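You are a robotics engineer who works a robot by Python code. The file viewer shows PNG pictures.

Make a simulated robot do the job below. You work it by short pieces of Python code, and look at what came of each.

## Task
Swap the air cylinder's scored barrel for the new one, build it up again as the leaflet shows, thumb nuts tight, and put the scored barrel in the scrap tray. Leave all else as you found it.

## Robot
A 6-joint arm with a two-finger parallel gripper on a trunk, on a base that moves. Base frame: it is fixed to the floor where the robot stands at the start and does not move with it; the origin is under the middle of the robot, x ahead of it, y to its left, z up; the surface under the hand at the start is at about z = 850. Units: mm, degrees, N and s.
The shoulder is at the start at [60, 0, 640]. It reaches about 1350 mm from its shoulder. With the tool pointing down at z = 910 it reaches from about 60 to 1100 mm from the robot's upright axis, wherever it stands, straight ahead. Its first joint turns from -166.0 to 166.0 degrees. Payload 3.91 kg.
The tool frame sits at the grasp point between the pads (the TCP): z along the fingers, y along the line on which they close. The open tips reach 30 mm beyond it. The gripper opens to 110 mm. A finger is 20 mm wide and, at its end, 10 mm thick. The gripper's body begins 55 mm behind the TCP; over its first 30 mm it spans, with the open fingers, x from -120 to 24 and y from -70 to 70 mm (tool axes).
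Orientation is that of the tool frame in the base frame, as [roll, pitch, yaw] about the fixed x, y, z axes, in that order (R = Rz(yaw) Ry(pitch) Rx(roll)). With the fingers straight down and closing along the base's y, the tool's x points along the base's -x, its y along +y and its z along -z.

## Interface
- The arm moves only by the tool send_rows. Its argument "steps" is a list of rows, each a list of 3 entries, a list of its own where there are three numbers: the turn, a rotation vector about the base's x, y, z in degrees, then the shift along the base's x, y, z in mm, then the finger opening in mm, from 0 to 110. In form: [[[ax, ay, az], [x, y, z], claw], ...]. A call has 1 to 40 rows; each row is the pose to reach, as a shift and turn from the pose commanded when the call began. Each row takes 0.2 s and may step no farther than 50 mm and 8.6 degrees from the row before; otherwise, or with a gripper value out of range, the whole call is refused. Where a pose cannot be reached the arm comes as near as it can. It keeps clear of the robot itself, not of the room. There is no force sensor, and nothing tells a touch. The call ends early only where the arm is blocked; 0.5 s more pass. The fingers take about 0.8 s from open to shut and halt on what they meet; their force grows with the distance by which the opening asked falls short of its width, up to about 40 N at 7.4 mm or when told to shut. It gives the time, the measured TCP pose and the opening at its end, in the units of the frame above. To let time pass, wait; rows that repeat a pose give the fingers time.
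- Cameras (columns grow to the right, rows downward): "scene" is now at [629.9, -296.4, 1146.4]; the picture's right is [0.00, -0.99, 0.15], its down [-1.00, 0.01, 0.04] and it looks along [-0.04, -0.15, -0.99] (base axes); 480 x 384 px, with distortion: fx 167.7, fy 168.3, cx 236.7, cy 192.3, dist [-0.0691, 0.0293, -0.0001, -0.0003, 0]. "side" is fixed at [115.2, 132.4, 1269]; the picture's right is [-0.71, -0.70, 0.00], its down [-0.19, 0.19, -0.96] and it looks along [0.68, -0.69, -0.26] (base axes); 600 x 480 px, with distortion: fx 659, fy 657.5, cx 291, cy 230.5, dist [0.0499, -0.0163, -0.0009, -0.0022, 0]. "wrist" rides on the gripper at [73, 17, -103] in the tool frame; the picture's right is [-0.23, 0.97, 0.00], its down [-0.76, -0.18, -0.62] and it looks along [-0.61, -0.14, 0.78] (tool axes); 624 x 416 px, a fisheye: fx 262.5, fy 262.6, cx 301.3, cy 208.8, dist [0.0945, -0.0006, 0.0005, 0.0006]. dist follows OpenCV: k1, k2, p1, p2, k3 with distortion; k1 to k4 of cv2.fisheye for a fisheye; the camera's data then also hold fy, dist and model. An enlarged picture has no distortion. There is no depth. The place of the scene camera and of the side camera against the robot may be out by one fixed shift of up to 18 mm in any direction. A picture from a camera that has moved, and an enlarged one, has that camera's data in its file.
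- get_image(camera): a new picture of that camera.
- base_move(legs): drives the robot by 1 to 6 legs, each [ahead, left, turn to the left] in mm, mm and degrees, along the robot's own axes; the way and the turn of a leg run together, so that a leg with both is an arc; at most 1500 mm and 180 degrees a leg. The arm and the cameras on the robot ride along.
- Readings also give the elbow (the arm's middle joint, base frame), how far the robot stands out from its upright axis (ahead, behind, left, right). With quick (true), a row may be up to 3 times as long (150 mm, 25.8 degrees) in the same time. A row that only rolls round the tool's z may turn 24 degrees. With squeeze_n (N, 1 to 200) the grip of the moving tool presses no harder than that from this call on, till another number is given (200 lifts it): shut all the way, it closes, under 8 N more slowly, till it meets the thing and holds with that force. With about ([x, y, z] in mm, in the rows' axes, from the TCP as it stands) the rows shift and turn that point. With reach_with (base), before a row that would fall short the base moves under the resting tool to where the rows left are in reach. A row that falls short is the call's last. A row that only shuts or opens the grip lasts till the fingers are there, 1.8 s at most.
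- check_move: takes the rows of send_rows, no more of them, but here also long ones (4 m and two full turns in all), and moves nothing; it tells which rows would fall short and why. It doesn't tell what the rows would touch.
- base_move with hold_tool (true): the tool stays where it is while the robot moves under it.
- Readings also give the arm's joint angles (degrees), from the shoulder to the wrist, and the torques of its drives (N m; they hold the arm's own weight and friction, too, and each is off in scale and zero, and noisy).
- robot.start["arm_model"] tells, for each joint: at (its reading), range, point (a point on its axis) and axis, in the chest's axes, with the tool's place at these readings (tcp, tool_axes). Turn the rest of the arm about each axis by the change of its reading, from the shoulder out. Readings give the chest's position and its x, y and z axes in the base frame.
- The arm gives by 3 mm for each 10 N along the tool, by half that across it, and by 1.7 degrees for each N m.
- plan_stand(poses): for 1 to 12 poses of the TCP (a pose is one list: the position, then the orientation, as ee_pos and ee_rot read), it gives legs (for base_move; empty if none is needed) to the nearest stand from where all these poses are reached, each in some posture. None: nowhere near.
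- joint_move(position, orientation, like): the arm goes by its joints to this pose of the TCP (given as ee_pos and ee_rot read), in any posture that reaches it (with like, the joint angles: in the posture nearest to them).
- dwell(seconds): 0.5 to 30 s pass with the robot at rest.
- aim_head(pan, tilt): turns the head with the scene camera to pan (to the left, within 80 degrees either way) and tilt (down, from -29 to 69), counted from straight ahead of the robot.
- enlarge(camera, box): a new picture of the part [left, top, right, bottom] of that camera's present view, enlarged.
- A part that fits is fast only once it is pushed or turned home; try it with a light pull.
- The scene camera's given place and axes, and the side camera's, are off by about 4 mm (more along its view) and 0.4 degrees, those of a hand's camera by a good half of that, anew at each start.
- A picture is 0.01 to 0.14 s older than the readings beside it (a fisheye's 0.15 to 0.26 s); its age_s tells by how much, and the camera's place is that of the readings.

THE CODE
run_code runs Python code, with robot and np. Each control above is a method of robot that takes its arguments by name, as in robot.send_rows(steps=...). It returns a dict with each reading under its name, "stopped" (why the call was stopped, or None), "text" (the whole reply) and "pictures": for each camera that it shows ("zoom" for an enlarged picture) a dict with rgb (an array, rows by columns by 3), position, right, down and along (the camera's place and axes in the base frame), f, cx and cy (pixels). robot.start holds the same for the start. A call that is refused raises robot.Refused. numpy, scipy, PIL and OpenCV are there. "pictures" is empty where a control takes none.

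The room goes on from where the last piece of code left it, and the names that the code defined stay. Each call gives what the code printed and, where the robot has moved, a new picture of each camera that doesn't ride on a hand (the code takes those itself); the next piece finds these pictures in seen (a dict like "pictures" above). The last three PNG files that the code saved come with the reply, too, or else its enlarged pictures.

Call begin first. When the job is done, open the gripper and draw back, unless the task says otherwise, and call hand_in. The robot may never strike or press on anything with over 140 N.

Request:
begin()

```text
The code runs in /workdir/runs/start0.
time: 0.0
ee_pos: [524.1, -279.5, 1124.8]
ee_rot: [180.0, -0.1, 179.9]
width: 110.0
joint angles: [31.1, -4.6, 0.0, 89.2, 0.0, 95.3, -31.1]
joint torques: [-0.28, -21.89, 0.76, -18.11, 0.25, 0.04, -0.03]
elbow: [63.0, 3.3, 1232.4]
robot x, y, heading: [-4.0, 0.1, 0.1]
stands out: [648.0, 305.0, 305.0, 349.0]
chest position: [61.3, -0.1, 638.7]
chest axes: [[1.0, 0.0, -0.0024], [0.0, 1.0, 0.0009], [0.0024, -0.0009, 1.0]]
head pan, tilt: [-8.9, 2.4]
at 0 s; pictures: scene, side
```

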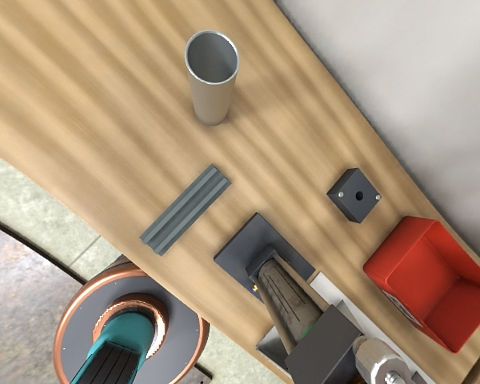

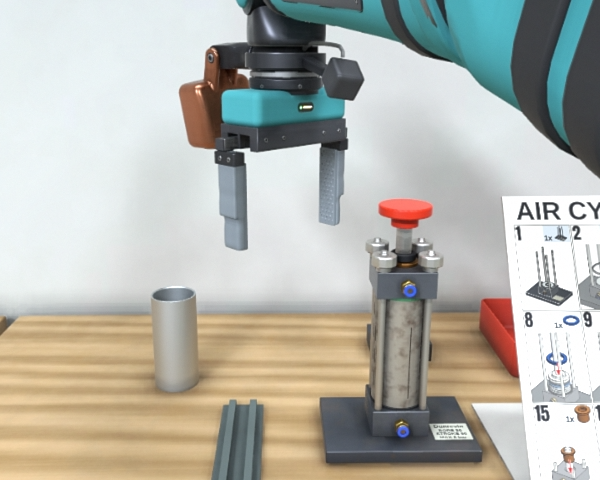

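```python
import json
for k,v in robot.start.items():
    if k!='pictures': print(k, v)
for c,p in robot.start['pictures'].items():
    print(c,{k:(v if k!='rgb' else v.shape) for k,v in p.items()})
r=robot.get_image(camera='wrist')
print({k:(v if k!='rgb' else v.shape) for k,v in r['pictures']['wrist'].items()})
from PIL import Image
Image.fromarray(r['pictures']['wrist']['rgb']).save('w.png')
```

```text
stopped None
text time: 0.0
ee_pos: [524.1, -279.5, 1124.8]
ee_rot: [180.0, -0.1, 179.9]
width: 110.0
joint angles: [31.1, -4.6, 0.0, 89.2, 0.0, 95.3, -31.1]
joint torques: [-0.28, -21.89, 0.76, -18.11, 0.25, 0.04, -0.03]
elbow: [63.0, 3.3, 1232.4]
robot x, y, heading: [-4.0, 0.1, 0.1]
stands out: [648.0, 305.0, 305.0, 349.0]
chest position: [61.3, -0.1, 638.7]
chest axes: [[1.0, 0.0, -0.0024], [0.0, 1.0, 0.0009], [0.0024, -0.0009, 1.0]]
head pan, tilt: [-8.9, 2.4]
time 0.0
ee_pos [524.1, -279.5, 1124.8]
ee_rot [180.0, -0.1, 179.9]
width 110.0
joint angles [31.1, -4.6, 0.0, 89.2, 0.0, 95.3, -31.1]
joint torques [-0.28, -21.89, 0.76, -18.11, 0.25, 0.04, -0.03]
elbow [63.0, 3.3, 1232.4]
robot x, y, heading [-4.0, 0.1, 0.1]
stands out [648.0, 305.0, 305.0, 349.0]
chest position [61.3, -0.1, 638.7]
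chest axes [[1.0, 0.0, -0.0024], [0.0, 1.0, 0.0009], [0.0024, -0.0009, 1.0]]
head pan, tilt [-8.9, 2.4]
arm_model {'at': [31.11, -4.61, 0.0, 89.18, 0.04, 95.35, -31.11], 'range': [[-164.0, 164.0], [-84.0, 118.0], [0.0, 0.0], [2.0, 147.0], [-164.0, 164.0], [-115.0, 115.0], [-172.0, 172.0]], 'point': [[-1.2, 0.4, -149.3], [-1.5, 0.6, 0.7], [-14.2, 8.1, 177.9], [-4.2, 1.8, 595.3], [141.1, -85.9, 658.3], [458.2, -277.2, 694.4], [458.5, -277.3, 624.4]], 'axis': [[0.0024, -0.0009, -1.0], [0.5166, 0.8562, 0.0005], [0.0, 0.0, 0.0], [0.5166, 0.8562, 0.0005], [0.8521, -0.5142, 0.0971], [0.5166, 0.8562, 0.0013], [0.004, -0.0009, -1.0]], 'slides': [False, False, False, False, False, False, False], 'tcp': [459.0, -277.4, 489.4], 'tool_axes': [[-1.0, -0.0001, -0.004], [0.0, 1.0, -0.0009], [0.004, -0.0009, -1.0]]}
scene {'position': array([ 629.9, -296.4, 1146.4]), 'right': array([ 2.000e-04, -9.881e-01,  1.540e-01]), 'down': array([-0.9991,  0.0063,  0.0415]), 'along': array([-0.042 , -0.1539, -0.9872]), 'f': 167.7, 'cx': 236.7, 'cy': 192.3, 'fy': 168.3, 'dist': array([-0.0691,  0.0293, -0.0001, -0.0003,  0.    ]), 'model': 'radial', 'age_s': 0.102, 'rgb': (384, 480, 3)}
wrist {'position': array([ 451.2, -261.5, 1227.8]), 'right': array([2.254e-01, 9.743e-01, 5.000e-04]), 'down': array([ 0.7624, -0.1768,  0.6225]), 'along': array([ 0.6066, -0.1398, -0.7826]), 'f': 262.5, 'cx': 301.3, 'cy': 208.8, 'fy': 262.6, 'dist': array([ 0.0945, -0.0006,  0.0005,  0.0006]), 'model': 'fisheye', 'age_s': 0.226, 'rgb': (416, 624, 3)}
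side {'position': array([ 115.2,  132.4, 1269. ]), 'right': array([-0.7136, -0.7006,  0.    ]), 'down': array([-0.1853,  0.1888, -0.9644]), 'along': array([ 0.6756, -0.6882, -0.2645]), 'f': 659.0, 'cx': 291.0, 'cy': 230.5, 'fy': 657.5, 'dist': array([ 0.0499, -0.0163, -0.0009, -0.0022,  0.    ]), 'model': 'radial', 'age_s': 0.097, 'rgb': (480, 600, 3)}
{'position': array([ 451.2, -261.5, 1227.8]), 'right': array([2.254e-01, 9.743e-01, 5.000e-04]), 'down': array([ 0.7624, -0.1768,  0.6225]), 'along': array([ 0.6066, -0.1398, -0.7826]), 'f': 262.5, 'cx': 301.3, 'cy': 208.8, 'fy': 262.6, 'dist': array([ 0.0945, -0.0006,  0.0005,  0.0006]), 'model': 'fisheye', 'age_s': 0.226, 'rgb': (416, 624, 3)}
at 0 s; pictures: w.png
```

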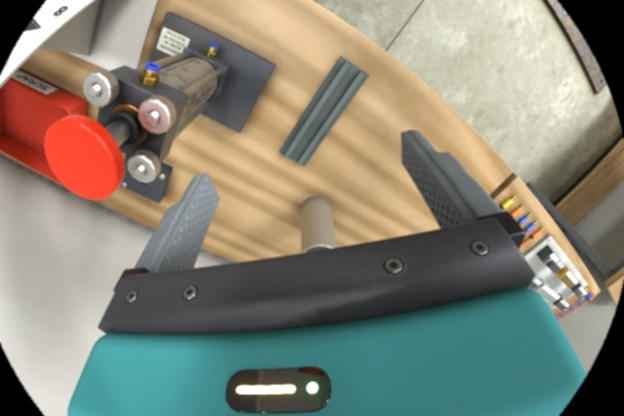

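```python
def save(p,name):
    Image.fromarray(p['rgb']).save(name)
r=robot.enlarge(camera='side',box=[300,180,500,480]); save(r['pictures']['zoom'],'a.png'); print({k:(v if k!='rgb' else v.shape) for k,v in r['pictures']['zoom'].items()})
r=robot.enlarge(camera='side',box=[480,180,600,480]); save(r['pictures']['zoom'],'b.png')
r=robot.enlarge(camera='side',box=[340,190,470,320]); save(r['pictures']['zoom'],'c.png')
```

```text
{'position': array([ 115.2,  132.4, 1269. ]), 'right': array([-0.7136, -0.7006,  0.    ]), 'down': array([-0.1853,  0.1888, -0.9644]), 'along': array([ 0.6756, -0.6882, -0.2645]), 'f': 1054.5, 'cx': 126.0, 'cy': 80.8, 'age_s': 0.097, 'rgb': (479, 600, 3)}
at 0 s; pictures: a.png, b.png, c.png
```

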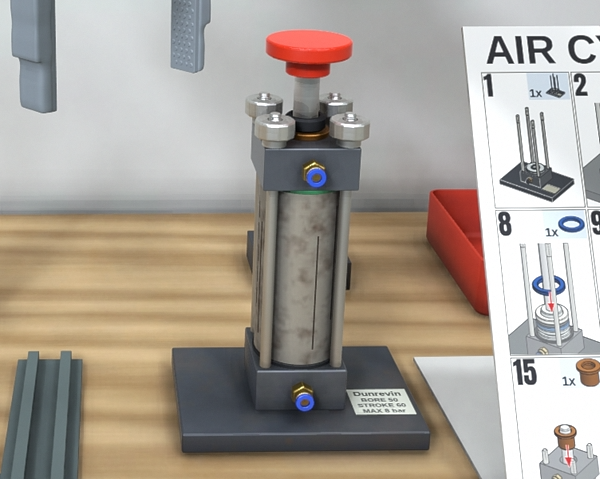

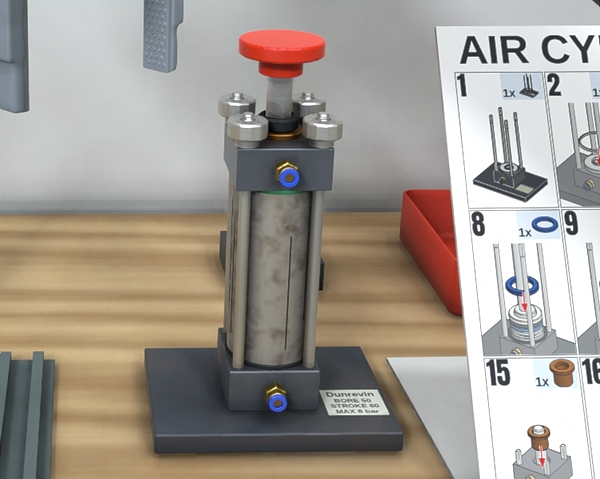

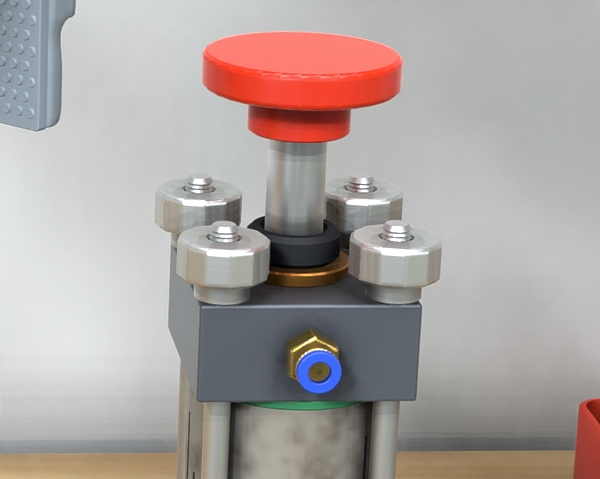

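```python
import cv2, time
from scipy.spatial.transform import Rotation as Rot
np.set_printoptions(precision=2,suppress=True,linewidth=150)
def camR(p): return np.array([p['right'],p['down'],p['along']],float).T
def Kmat(p): return np.array([[p['f'],0,p['cx']],[0,p.get('fy',p['f']),p['cy']],[0,0,1]],float)
def ray(p,u,v):
    pt=np.array([[[u,v]]],float)
    m=p.get('model')
    if m=='fisheye': n=cv2.fisheye.undistortPoints(pt,Kmat(p),np.array(p['dist'],float))[0,0]
    elif m=='radial': n=cv2.undistortPointsIter(pt,Kmat(p),np.array(p['dist'],float),None,None,(3,100,1e-9))[0,0]
    else: n=np.array([(u-p['cx'])/p['f'],(v-p['cy'])/p.get('fy',p['f'])])
    d=camR(p)@np.array([n[0],n[1],1.]); return np.array(p['position'],float),d/np.linalg.norm(d)
def onz(p,u,v,z):
    o,d=ray(p,u,v); return o+d*(z-o[2])/d[2]
def proj(p,X):
    X=np.atleast_2d(np.array(X,float)); c=(X-np.array(p['position']))@camR(p)
    m=p.get('model')
    if m=='fisheye':
        r=np.hypot(c[:,0],c[:,1]); th=np.arctan2(r,c[:,2]); k=p['dist']
        td=th*(1+k[0]*th**2+k[1]*th**4+k[2]*th**6+k[3]*th**8)
        o=np.c_[p['cx']+p['f']*td*c[:,0]/np.maximum(r,1e-9),p['cy']+p['fy']*td*c[:,1]/np.maximum(r,1e-9)]
    elif m=='radial': o=cv2.projectPoints(c,np.zeros(3),np.zeros(3),Kmat(p),np.array(p['dist'],float))[0][:,0]
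    else: o=np.c_[p['cx']+p['f']*c[:,0]/c[:,2],p['cy']+p.get('fy',p['f'])*c[:,1]/c[:,2]]
    return o if len(o)>1 else o[0]
def tri(*obs):
    A=np.zeros((3,3));b=np.zeros(3);rs=[]
    for p,u,v in obs:
        o,d=ray(p,u,v); M=np.eye(3)-np.outer(d,d); A+=M;b+=M@o;rs.append((o,M))
    X=np.linalg.solve(A,b); return X,[round(float(np.linalg.norm(M@(X-o))),1) for o,M in rs]
S0=robot.start['pictures']['side'];C0=robot.start['pictures']['scene'];W0=robot.start['pictures']['wrist']
print('knob',tri((S0,405,205),(W0,82,156)))
print('barrel top',tri((S0,174,293),(C0,212,57)))
print('barrel foot',onz(S0,176,384,850),onz(C0,211,110,850))
for n,uv in dict(plateFL=(326,463),plateFR=(482,463),plateBL=(320,403),railL=(222,404),paper=(472,404),tray=(482,330)).items(): print(n,onz(S0,*uv,850))
for n,uv in dict(block=(355,196),plate1=(258,212),plate2=(214,258),rail1=(222,175),rail2=(150,246),tray1=(408,217),tray2=(363,268)).items(): print(n,onz(C0,*uv,850))
print(ray(S0,503,197))
print(robot.get_image(camera='side').keys())
```

```text
knob (array([ 471.33, -384.79, 1123.84]), [1.9, 1.9])
barrel top (array([ 745.04, -300.84,  987.12]), [5.2, 5.2])
barrel foot [ 763.65 -315.73  850.  ] [ 760.51 -297.31  850.  ]
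plateFL [ 512.43 -324.83  850.  ]
plateFR [ 396.56 -439.89  850.  ]
plateBL [ 598.08 -410.44  850.  ]
railL [ 682.29 -325.05  850.  ]
paper [ 464.54 -539.45  850.  ]
tray [ 566.26 -748.7   850.  ]
block [ 608.03 -591.86  850.  ]
plate1 [ 580.89 -382.28  850.  ]
plate2 [ 499.47 -301.24  850.  ]
rail1 [ 647.83 -316.41  850.  ]
rail2 [ 526.48 -192.34  850.  ]
tray1 [ 559.18 -734.16  850.  ]
tray2 [ 451.84 -619.86  850.  ]
(array([ 115.2,  132.4, 1269. ]), array([ 0.43, -0.88, -0.21]))
dict_keys(['stopped', 'text', 'taken', 'pictures'])
at 0 s; pictures: none, as the robot has not moved
```

```python
def rpy2R(e): return Rot.from_euler('xyz',e,degrees=True)
class St: pass
st=St(); st.p=np.array(robot.start['ee_pos'],float); st.R=rpy2R(robot.start['ee_rot']); st.w=110.; st.last=robot.start
def Rdown(yaw): # yaw 0 = start orientation (tool x along -x, y along +y)
    return Rot.from_euler('z',yaw,degrees=True)*Rot.from_matrix(np.diag([-1.,1,-1]))
def report(r):
    e=np.array(r['ee_pos'])-st.p; dr=(rpy2R(r['ee_rot'])*st.R.inv()).as_rotvec(degrees=True)
    print('t',r['time'],'pos',r['ee_pos'],'err',e,'rerr',dr,'w',r['width'],'stop',r['stopped'])
def send(poses,quiet=False,**kw):
    # poses: list of (p,R,w) absolute
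    r=None
    for i in range(0,len(poses),40):
        ch=poses[i:i+40]
        rows=[[ (R*st.R.inv()).as_rotvec(degrees=True).tolist(), (np.array(p)-st.p).tolist(), float(w)] for p,R,w in ch]
        r=robot.send_rows(steps=rows,**kw); st.last=r
        st.p,st.R,st.w=np.array(ch[-1][0],float),ch[-1][1],ch[-1][2]
        if r['stopped']:
            print('STOPPED',r['text']); break
    if not quiet: report(r)
    return r
def path(p0,R0,p1,R1,w,step=40,astep=7):
    p0=np.array(p0,float);p1=np.array(p1,float)
    rv=(R1*R0.inv()).as_rotvec(degrees=True)
    n=max(1,int(np.ceil(max(np.linalg.norm(p1-p0)/step,np.linalg.norm(rv)/astep))))
    return [(p0+(p1-p0)*k/n,Rot.from_rotvec(rv*k/n,degrees=True)*R0,w) for k in range(1,n+1)]
def move(p=None,R=None,w=None,step=40,astep=7,quiet=False,**kw):
    p=st.p if p is None else p; R=st.R if R is None else R; w=st.w if w is None else w
    return send(path(st.p,st.R,p,R,w,step,astep),quiet=quiet,**kw)
def pic(c,name=None):
    p=robot.get_image(camera=c)['pictures'][c]
    if name: save(p,name)
    return p
def zoom(c,box,name=None):
    p=robot.enlarge(camera=c,box=[int(x) for x in box])['pictures']['zoom']
    if name: save(p,name)
    return p
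r=move(st.p+[0,0,200],Rdown(0)); print(r['text'])
W1=pic('wrist','w.png')
```

```text
t 2.3 pos [522.3, -278.1, 1303.4] err [ -1.8   1.4 -21.4] rerr [ 0.1 -0.4  0.1] w 110.0 stop None
time: 2.3
ee_pos: [522.3, -278.1, 1303.4]
ee_rot: [179.9, 0.4, -179.9]
width: 110.0
joint angles: [31.3, 1.5, 0.0, 62.7, 0.4, 115.3, -31.2]
joint torques: [-0.73, -25.18, 0.74, -15.12, 0.23, -0.08, -0.02]
elbow: [114.1, -30.9, 1231.3]
out of reach, approached as far as the arm can: row 5 (row 5: joint 5 at its end (1 is at the shoulder); short by 21.0 mm and 0.0 degrees)
joints allow a turn about the tool's z of: [160.0, -100.0]
robot x, y, heading: [-4.0, 0.1, 0.1]
stands out: [645.0, 305.0, 305.0, 349.0]
chest position: [61.4, -0.1, 638.7]
chest axes: [[1.0, 0.0, -0.0025], [0.0, 1.0, 0.001], [0.0025, -0.001, 1.0]]
head pan, tilt: [-8.9, 2.4]
at 2 s; pictures: scene, side, w.png
```

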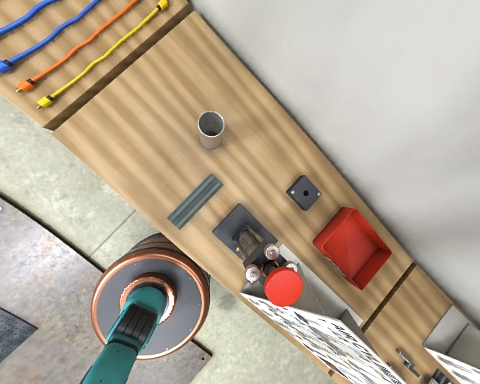

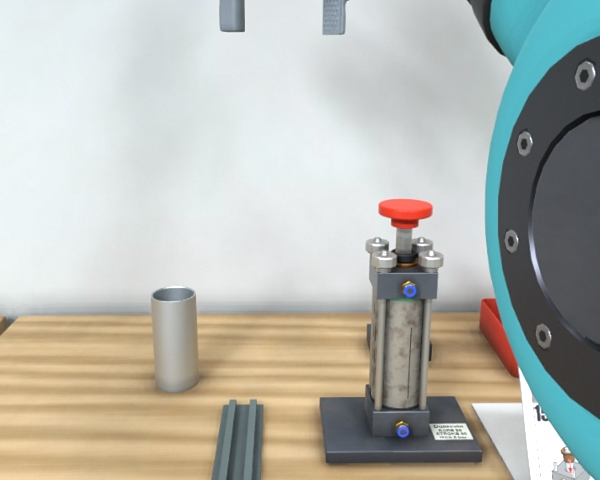

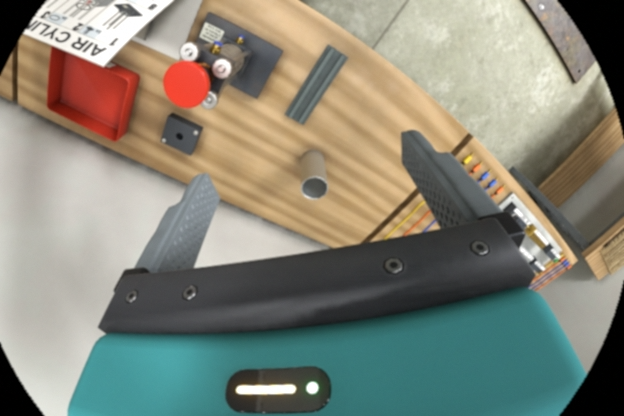

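```python
C1=seen['scene']
print('leaf TL',tri((S0,503,197),(C1,240,294)), tri((S0,503,197),(W1,104,67)))
print('knob',tri((S0,405,205),(C1,284,287),(W1,187,85)))
print('barrel',tri((S0,174,293),(C1,211,124),(C0,212,57)),tri((C1,211,124),(C0,212,57)))
r=robot.send_rows(steps=[[[0,0,0],[0,0,-30],110],[[0,0,0],[0,0,-60],110]]); print(r['text'])
zoom('scene',[200,230,440,384],'a.png')
```

```text
leaf TL (array([ 418.73, -368.14, 1112.06]), [60.7, 60.7]) (array([ 420.3 , -483.5 , 1124.71]), [0.6, 0.6])
knob (array([ 481.17, -398.8 , 1116.06]), [5.1, 6.8, 4.3])
barrel (array([ 749.12, -300.13,  985.83]), [7.8, 5.0, 2.9]) (array([ 755.1 , -297.38,  980.67]), [0.4, 0.4])
time: 3.3
ee_pos: [519.2, -278.4, 1243.4]
ee_rot: [179.9, 0.4, -179.9]
width: 110.0
joint angles: [31.4, -1.6, 0.0, 73.1, 0.4, 108.1, -31.3]
joint torques: [0.03, -23.33, 0.23, -16.54, 0.29, -0.06, -0.1]
elbow: [86.4, -13.7, 1231.8]
joints allow a turn about the tool's z of: [180.0, -110.0]
robot x, y, heading: [-4.0, 0.1, 0.1]
stands out: [643.0, 305.0, 305.0, 349.0]
chest position: [61.4, -0.1, 638.7]
chest axes: [[1.0, 0.0, -0.0025], [0.0, 1.0, 0.0009], [0.0025, -0.0009, 1.0]]
head pan, tilt: [-8.9, 2.4]
at 3 s; pictures: scene, side, a.png
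```

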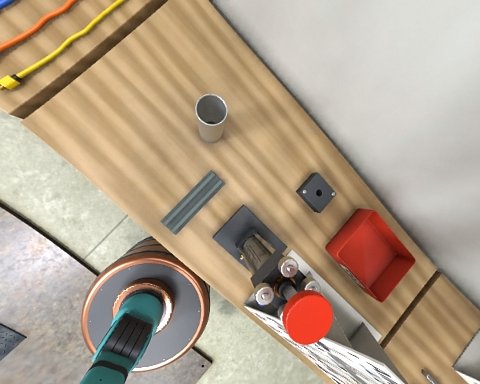

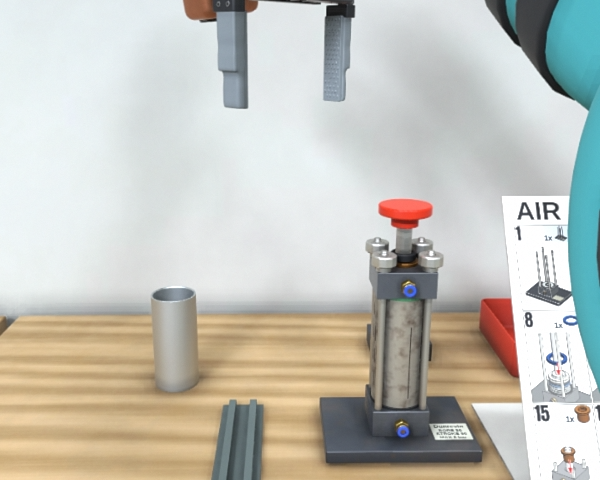

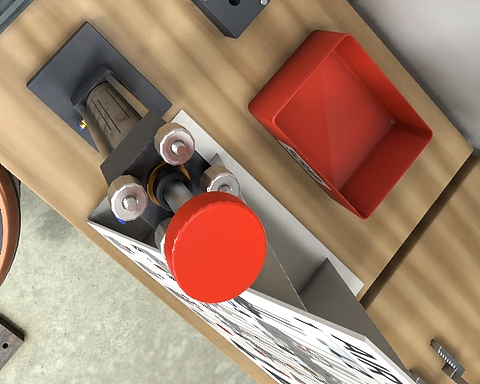

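```python
def sync(r=None):
    r=r or st.last
    st.p=np.array(r['ee_pos'],float); st.R=rpy2R(r['ee_rot'])
st.last=r; sync()
def check(plist):
    rows=[[ (R*st.R.inv()).as_rotvec(degrees=True).tolist(), (np.array(p)-st.p).tolist(), float(st.w)] for p,R in plist]
    r=robot.check_move(steps=rows); print(r['text']); return r
check([([380,-280,1220],Rdown(-60)),([220,-330,1200],Rdown(-135)),([200,-330,1120],Rdown(-135))])
```

```text
every row is in reach
at 3 s; pictures: scene, side
```

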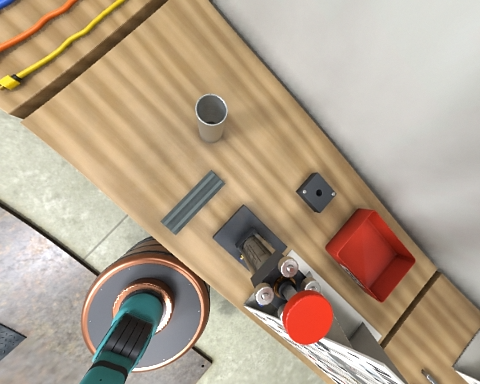

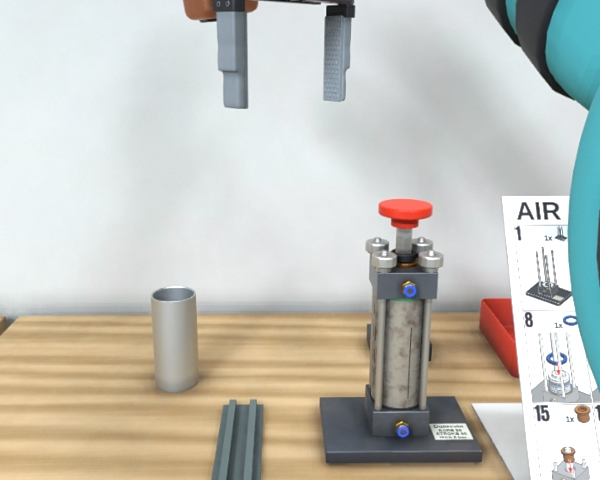

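```python
move([380,-280,1220],Rdown(-60)); move([220,-330,1200],Rdown(-135)); r=move([190,-340,1100],Rdown(-135))
r=robot.aim_head(pan=62,tilt=0); print(r['text'])
p=pic('scene'); print({k:v for k,v in p.items() if k!='rgb'})
```

```text
t 5.8 pos [385.9, -278.7, 1222.8] err [5.9 1.3 2.8] rerr [-0.1   0.17 -0.1 ] w 110.0 stop None
t 9.0 pos [223.3, -329.9, 1202.0] err [3.3 0.1 2. ] rerr [0.28 0.14 0.1 ] w 110.0 stop None
t 10.2 pos [192.7, -338.5, 1105.0] err [2.7 1.5 5. ] rerr [0.28 0.14 0.  ] w 110.0 stop None
time: 12.0
ee_pos: [192.9, -338.4, 1105.3]
ee_rot: [-179.7, -0.1, 45.2]
width: 110.0
joint angles: [68.7, -21.5, 0.0, 105.7, -0.1, 96.2, 66.2]
joint torques: [0.32, -3.18, 0.57, -17.92, 0.05, -0.01, -0.05]
elbow: [-2.1, 163.1, 1208.2]
robot x, y, heading: [-4.0, 0.1, 0.1]
stands out: [305.0, 305.0, 305.0, 494.0]
chest position: [60.6, 0.5, 638.3]
chest axes: [[1.0, 0.0, -0.001], [0.0, 1.0, 0.0002], [0.001, -0.0002, 1.0]]
head pan, tilt: [62.0, 0.1]
{'position': array([ 184. , -485.8, 1182.6]), 'right': array([-0.34,  0.34, -0.88]), 'down': array([0.71, 0.71, 0.  ]), 'along': array([ 0.62, -0.62, -0.47]), 'f': 167.7, 'cx': 236.7, 'cy': 192.3, 'fy': 168.3, 'dist': array([-0.07,  0.03, -0.  , -0.  ,  0.  ]), 'model': 'radial', 'age_s': 0.117}
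at 12 s; pictures: scene, side
```

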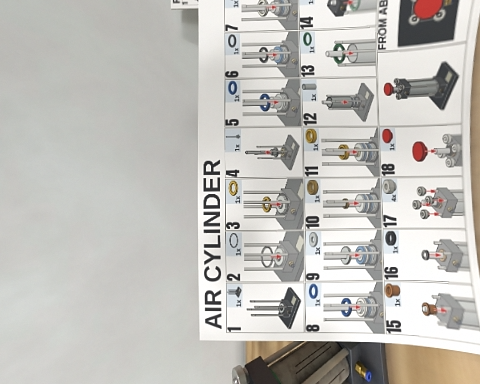

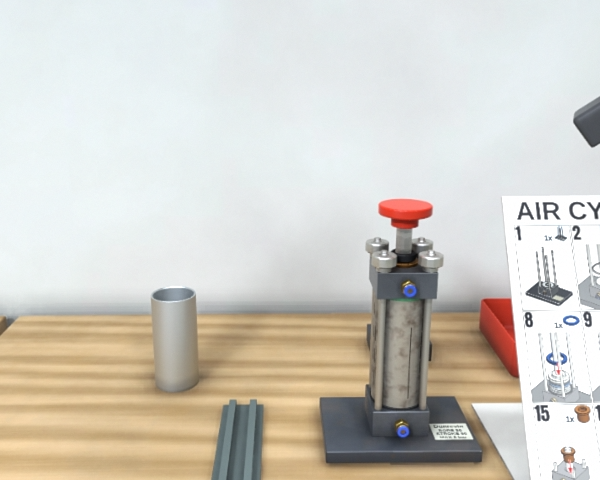

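```python
r=move([140,-350,1020],Rdown(-135))
r=robot.aim_head(pan=72,tilt=0)
p=pic('scene')
Image.fromarray(np.rot90(p['rgb'],-1)).resize((768,960),Image.LANCZOS).save('a.png')
```

```text
t 13.1 pos [140.8, -350.4, 1024.4] err [ 0.8 -0.4  4.4] rerr [0.35 0.07 0.2 ] w 110.0 stop None
at 14 s; pictures: scene, side, a.png
```

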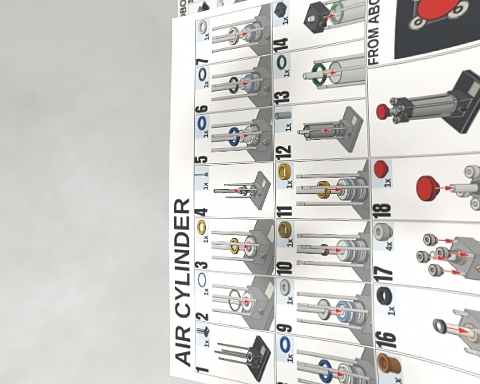

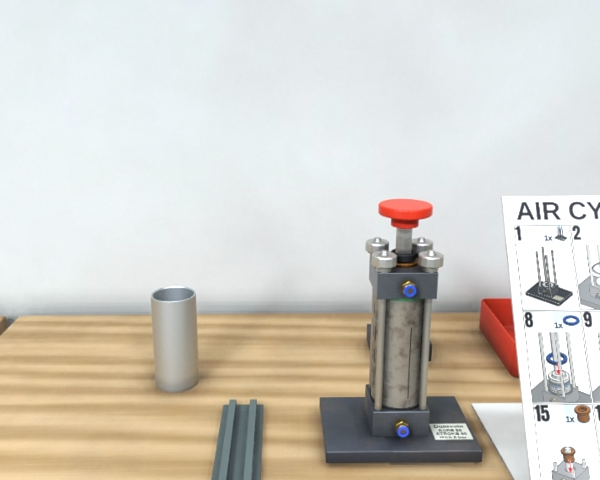

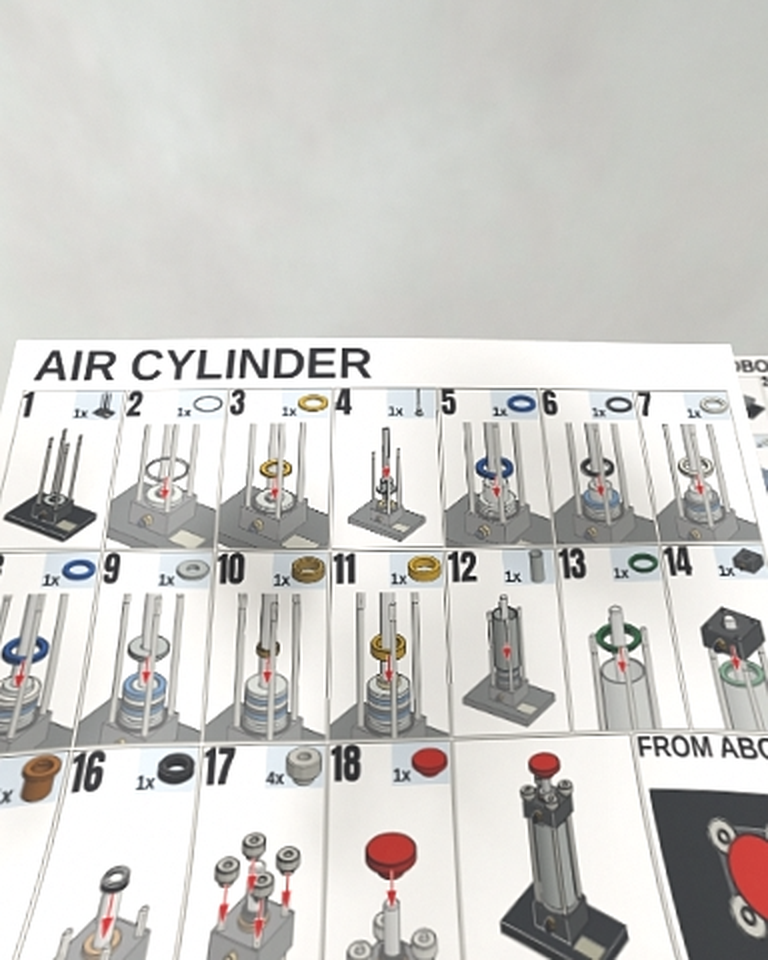

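```python
r=move([110,-320,1020],Rdown(-135))
r=robot.aim_head(pan=60,tilt=0)
p=pic('scene')
Image.fromarray(np.rot90(p['rgb'],-1)).resize((768,960),Image.LANCZOS).save('a.png')
```

```text
t 15.2 pos [114.0, -320.7, 1022.8] err [ 4.  -0.7  2.8] rerr [0.21 0.07 0.2 ] w 110.0 stop None
at 16 s; pictures: scene, side, a.png
```

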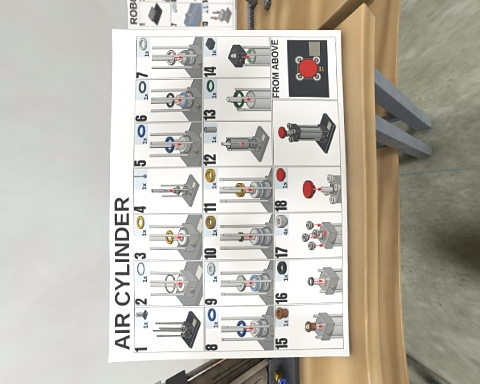

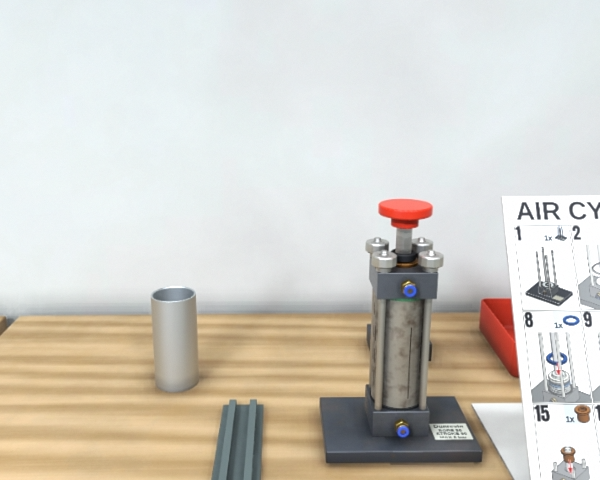

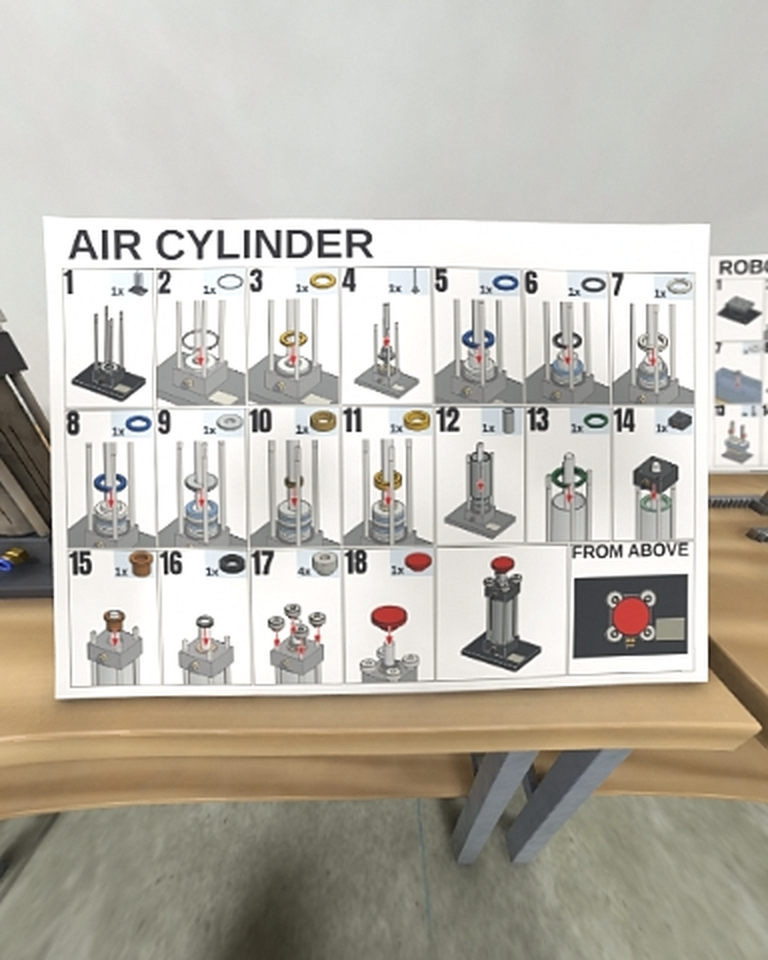

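```python
def zr(box,k=-1,s=1.5):
    z=zoom('scene',box); a=np.rot90(z['rgb'],k); return np.array(Image.fromarray(a).resize((int(a.shape[1]*s),int(a.shape[0]*s)),Image.LANCZOS))
A=[zr([195,100,285,172]),zr([195,35,285,107])]
Image.fromarray(np.hstack(A)).save('a.png')
A=[zr([265,285,355,357]),zr([265,215,355,287]),zr([265,155,355,227])]
Image.fromarray(np.hstack(A)).save('b.png')
A=[zr([262,95,352,167]),zr([262,32,352,104])]
Image.fromarray(np.hstack(A)).save('c.png')
```

```text
at 16 s; pictures: a.png, b.png, c.png
```

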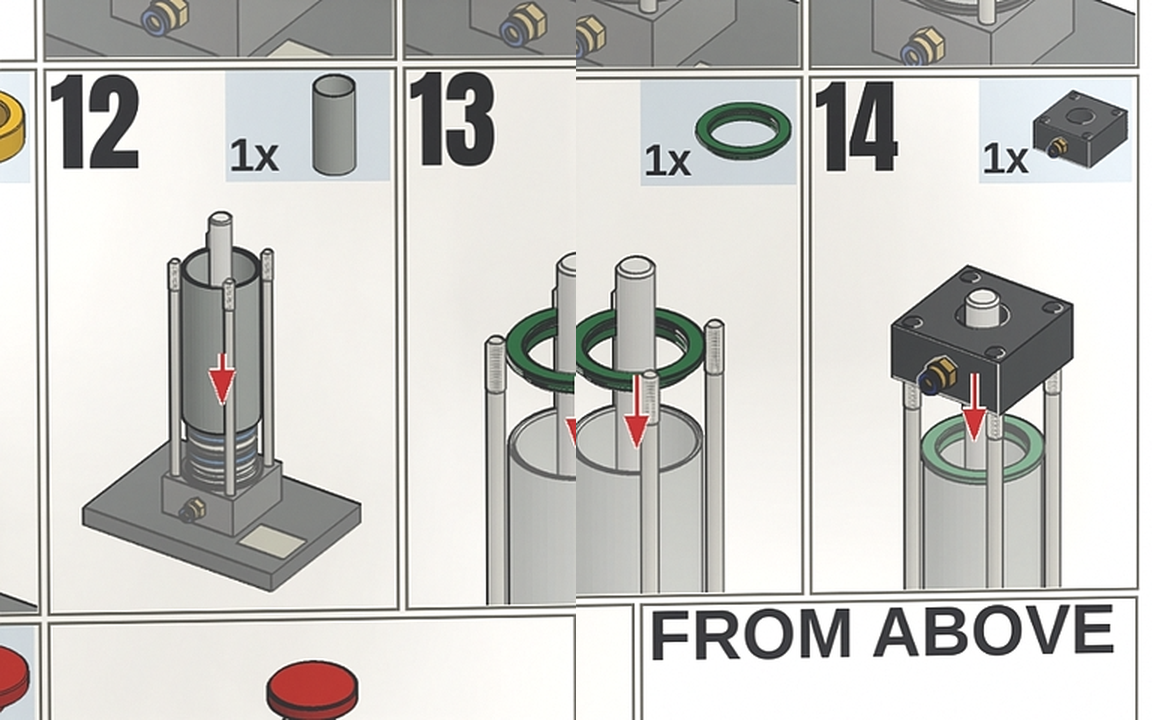

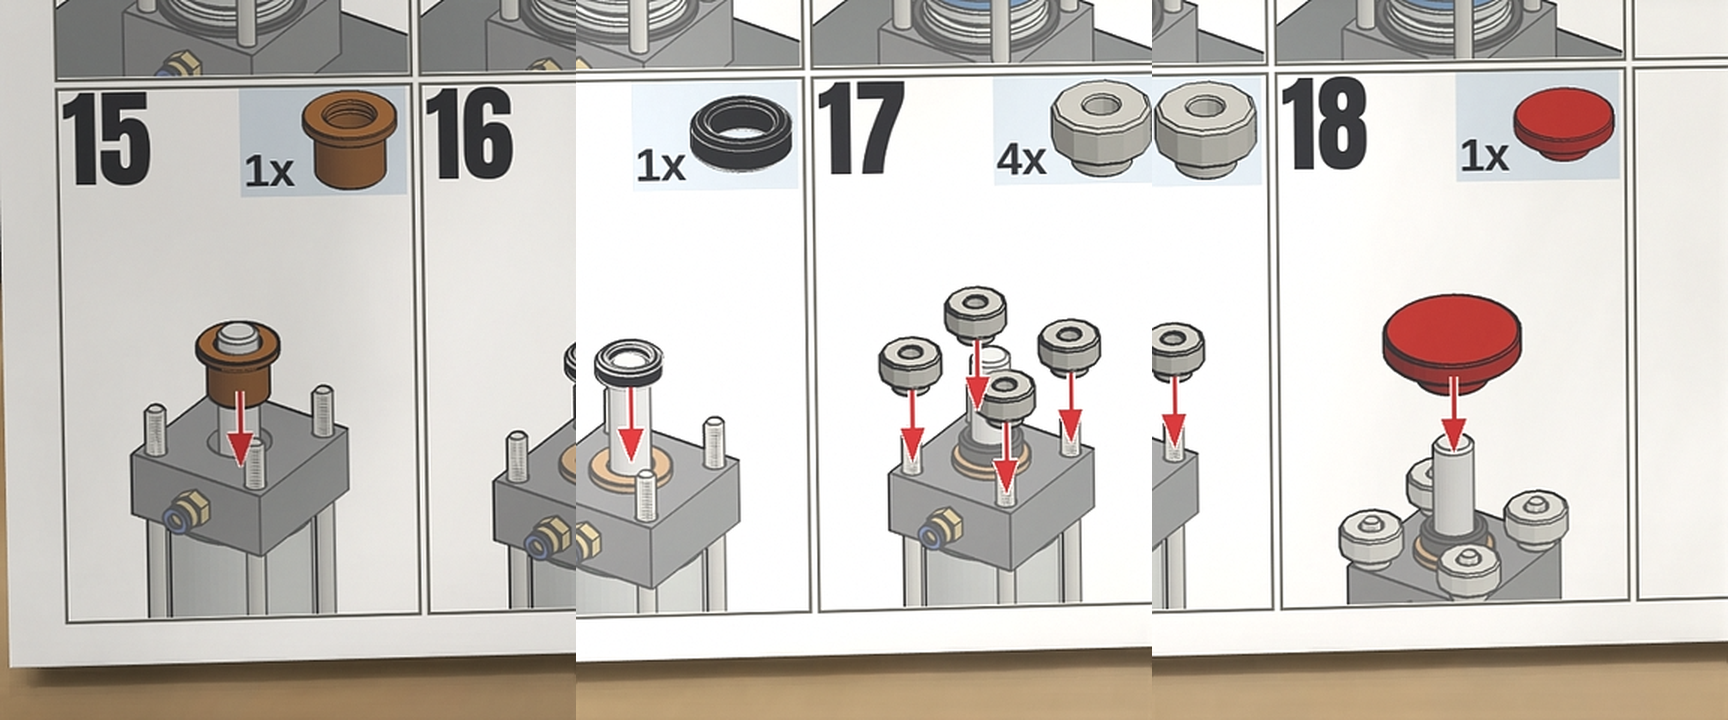

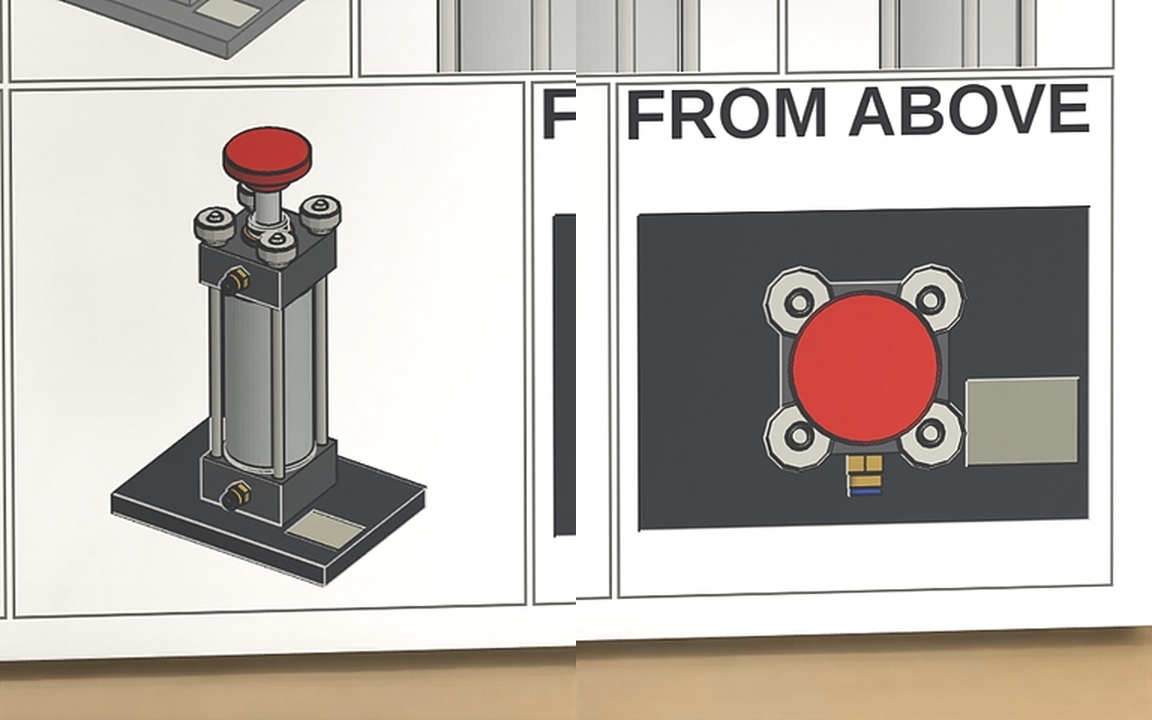

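```python
A=[zr([125,285,215,357]),zr([125,215,215,287]),zr([125,150,215,222])]
Image.fromarray(np.hstack(A)).save('a.png')
A=[zr([125,95,215,167]),zr([125,32,215,104])]
Image.fromarray(np.hstack(A)).save('b.png')
A=[zr([195,285,285,357]),zr([195,215,285,287]),zr([195,150,285,222])]
Image.fromarray(np.hstack(A)).save('c.png')
```

```text
at 16 s; pictures: a.png, b.png, c.png
```

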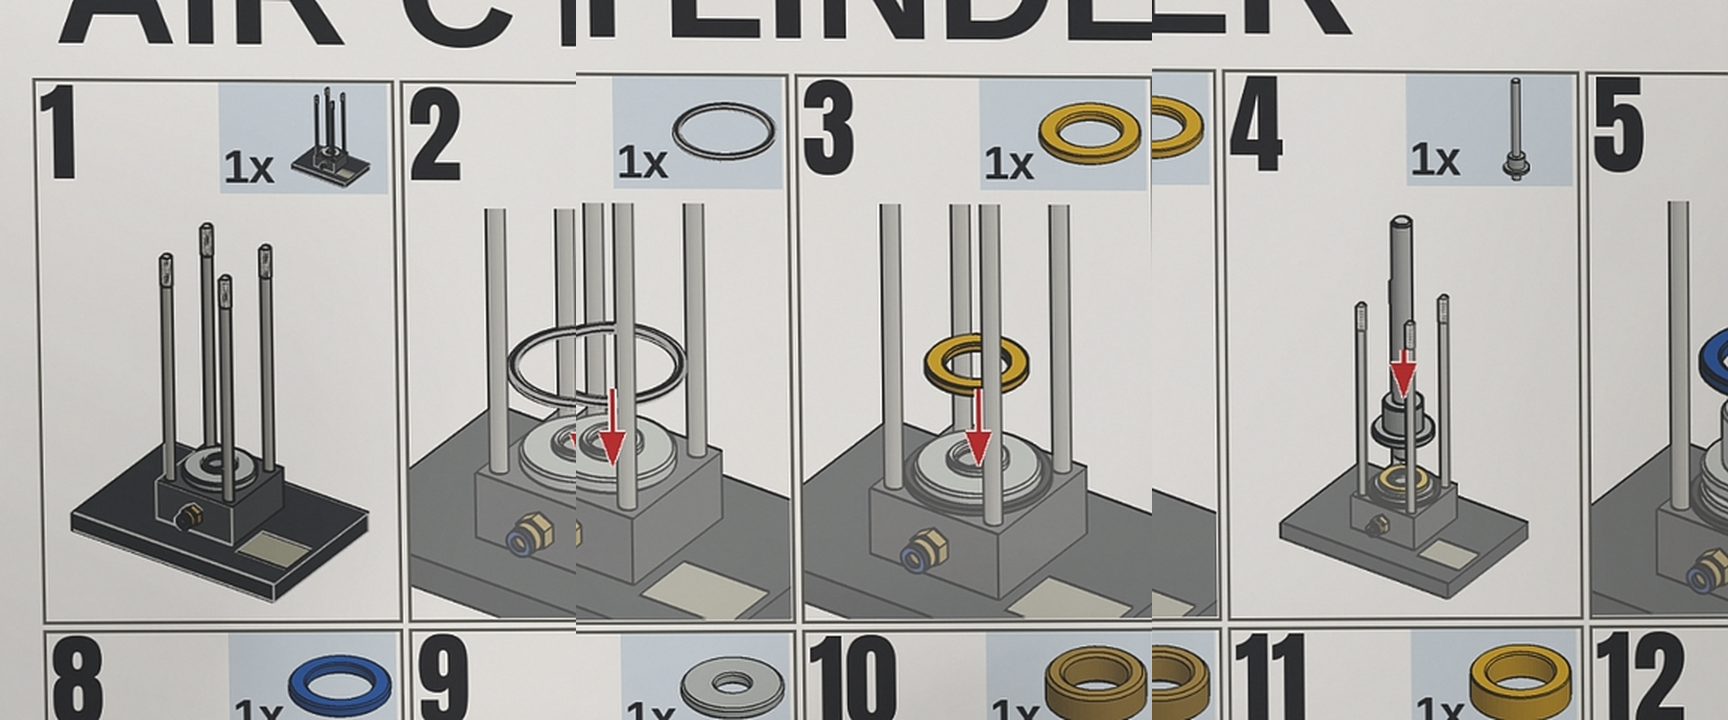

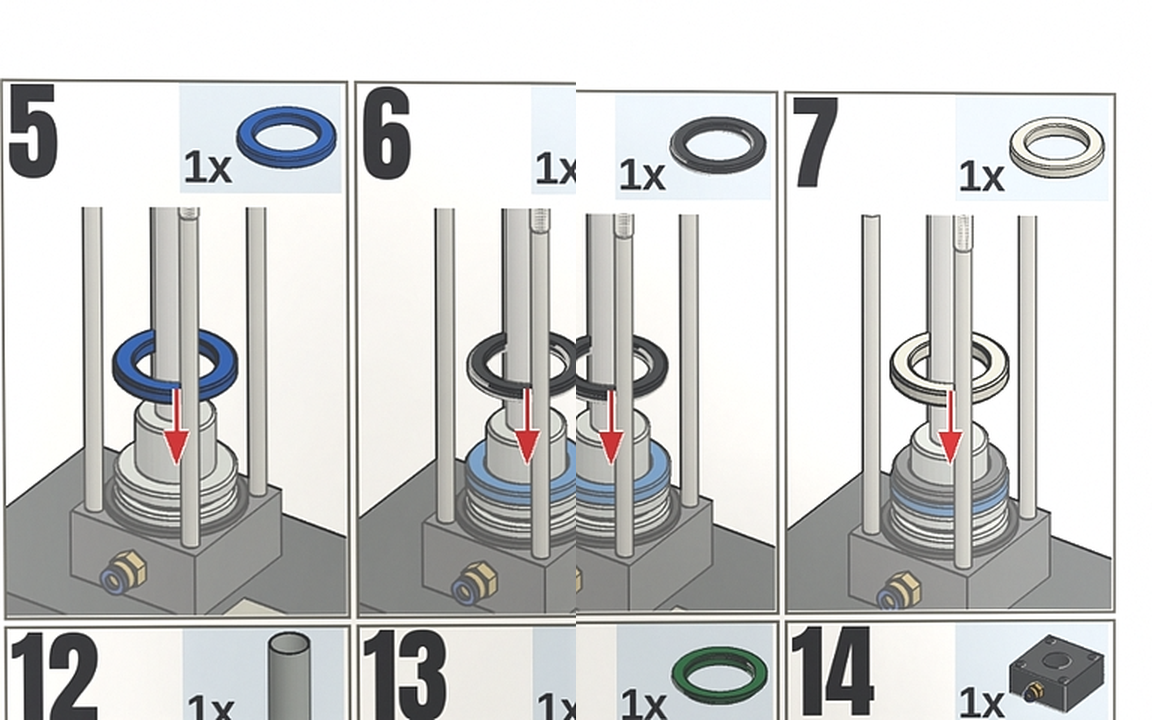

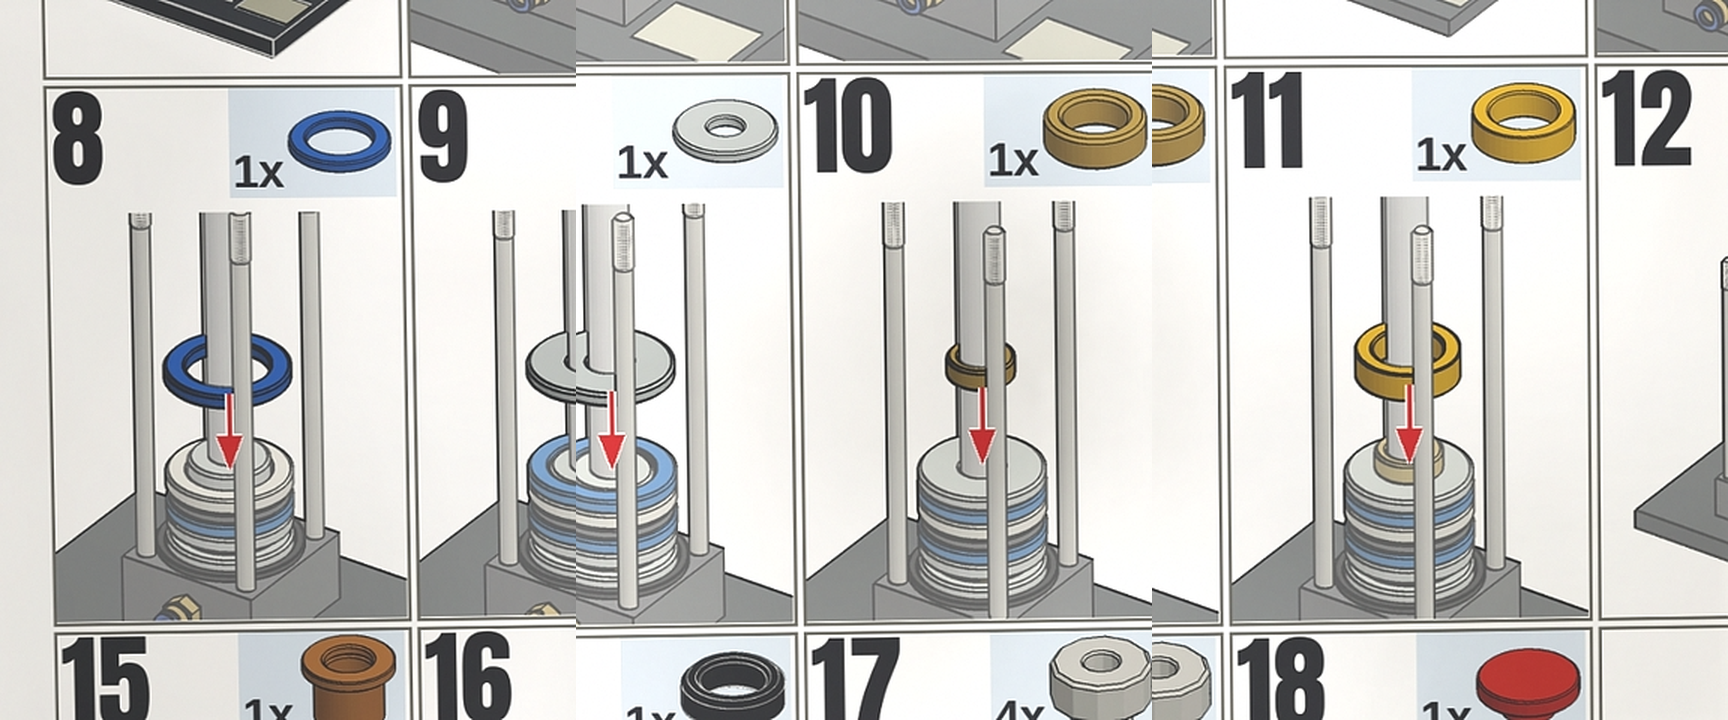

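```python
robot.aim_head(pan=0,tilt=0)
move([200,-320,1200],Rdown(-135),quiet=True); move([380,-310,1230],Rdown(-60),quiet=True); r=move([475,-390,1220],Rdown(-45)); print(r['text'])
W2=pic('wrist','w.png'); C2=pic('scene')
```

```text
t 24.4 pos [476.7, -391.8, 1222.1] err [ 1.7 -1.8  2.1] rerr [-0.    0.28  0.1 ] w 110.0 stop None
time: 24.4
ee_pos: [476.7, -391.8, 1222.1]
ee_rot: [-179.8, -0.2, 135.1]
width: 110.0
joint angles: [43.3, 0.9, 0.0, 72.8, 0.0, 106.3, 1.6]
joint torques: [-0.53, -26.16, 0.19, -17.48, 0.17, 0.09, 0.01]
elbow: [100.5, -40.9, 1229.8]
joints allow a turn about the tool's z of: [150.0, -150.0]
robot x, y, heading: [-4.0, 0.1, 0.1]
stands out: [589.0, 305.0, 305.0, 506.0]
chest position: [61.7, -0.3, 639.3]
chest axes: [[1.0, 0.0, -0.0024], [0.0, 1.0, 0.0014], [0.0024, -0.0014, 1.0]]
head pan, tilt: [-0.1, 0.1]
at 24 s; pictures: scene, side, w.png
```

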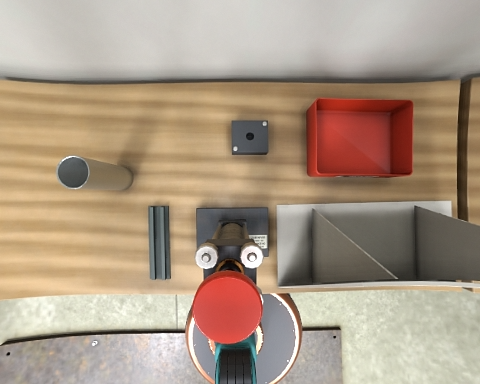

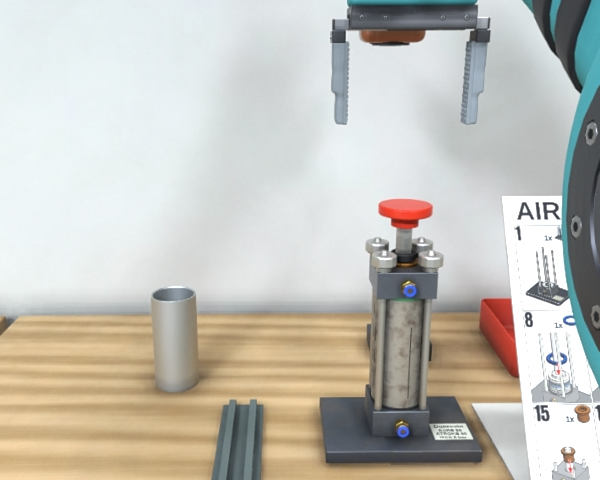

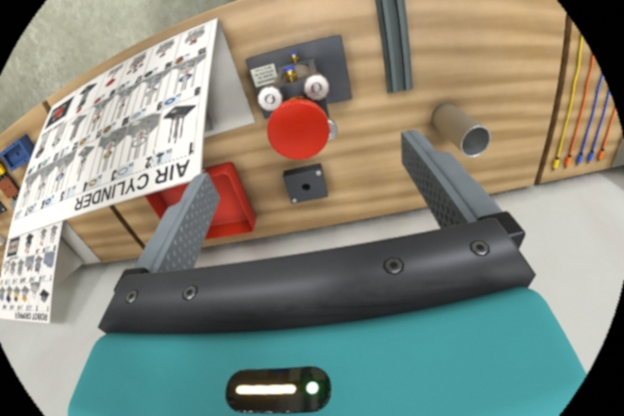

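```python
s2=np.sqrt(.5)
TB=np.array([[-s2,s2,0],[-s2,-s2,0],[0,0,1]])  # columns u,w,z in base
def B(u,w=None,z=None):
    q=np.array(u,float) if w is None else np.array([u,w,z],float)
    return q@TB.T
def Q(p): return np.array(p,float)@TB
def RY(a): return Rdown(-45+a)   # a=0: fingers close along u, head camera towards the wall
def yawof(R): 
    x=-R.as_matrix()[:,0]; return np.degrees(np.arctan2(x[1],x[0]))+45
def ortho(p,u0,w0,z,half=50,res=0.15,grid=10,hw=None):
    hw=hw or half
    us=np.arange(-half,half,res)+u0; ws=w0-np.arange(-hw,hw,res)
    UU,WW=np.meshgrid(us,ws); X=B(np.c_[UU.ravel(),WW.ravel(),np.full(UU.size,z)])
    uv=proj(p,X).astype(np.float32).reshape(UU.shape+(2,))
    im=cv2.remap(p['rgb'],uv[...,0],uv[...,1],cv2.INTER_CUBIC).copy()
    if grid:
        for g in np.arange(np.ceil((u0-half)/grid)*grid,u0+half,grid):
            x=int(round((g-us[0])/res)); cv2.line(im,(x,0),(x,8),(0,255,255),1); cv2.putText(im,'%d'%g,(x-12,20),0,0.35,(0,255,255),1)
            for h in np.arange(np.ceil((w0-hw)/grid)*grid,w0+hw,grid):
                y=int(round((ws[0]-h)/res)); cv2.circle(im,(x,y),1,(0,255,255),-1)
        for h in np.arange(np.ceil((w0-hw)/grid)*grid,w0+hw,grid):
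            y=int(round((ws[0]-h)/res)); cv2.putText(im,'%d'%h,(2,y+4),0,0.35,(0,255,255),1)
    return im
def sv(im,name): Image.fromarray(im).save(name)
sv(ortho(C2,-100,740,850,half=400,hw=250,res=0.7,grid=50),'a.png')
z=zoom('scene',[210,105,290,169],'b.png')
z=zoom('wrist',[240,55,360,170],'c.png')
```

```text
at 24 s; pictures: a.png, b.png, c.png
```

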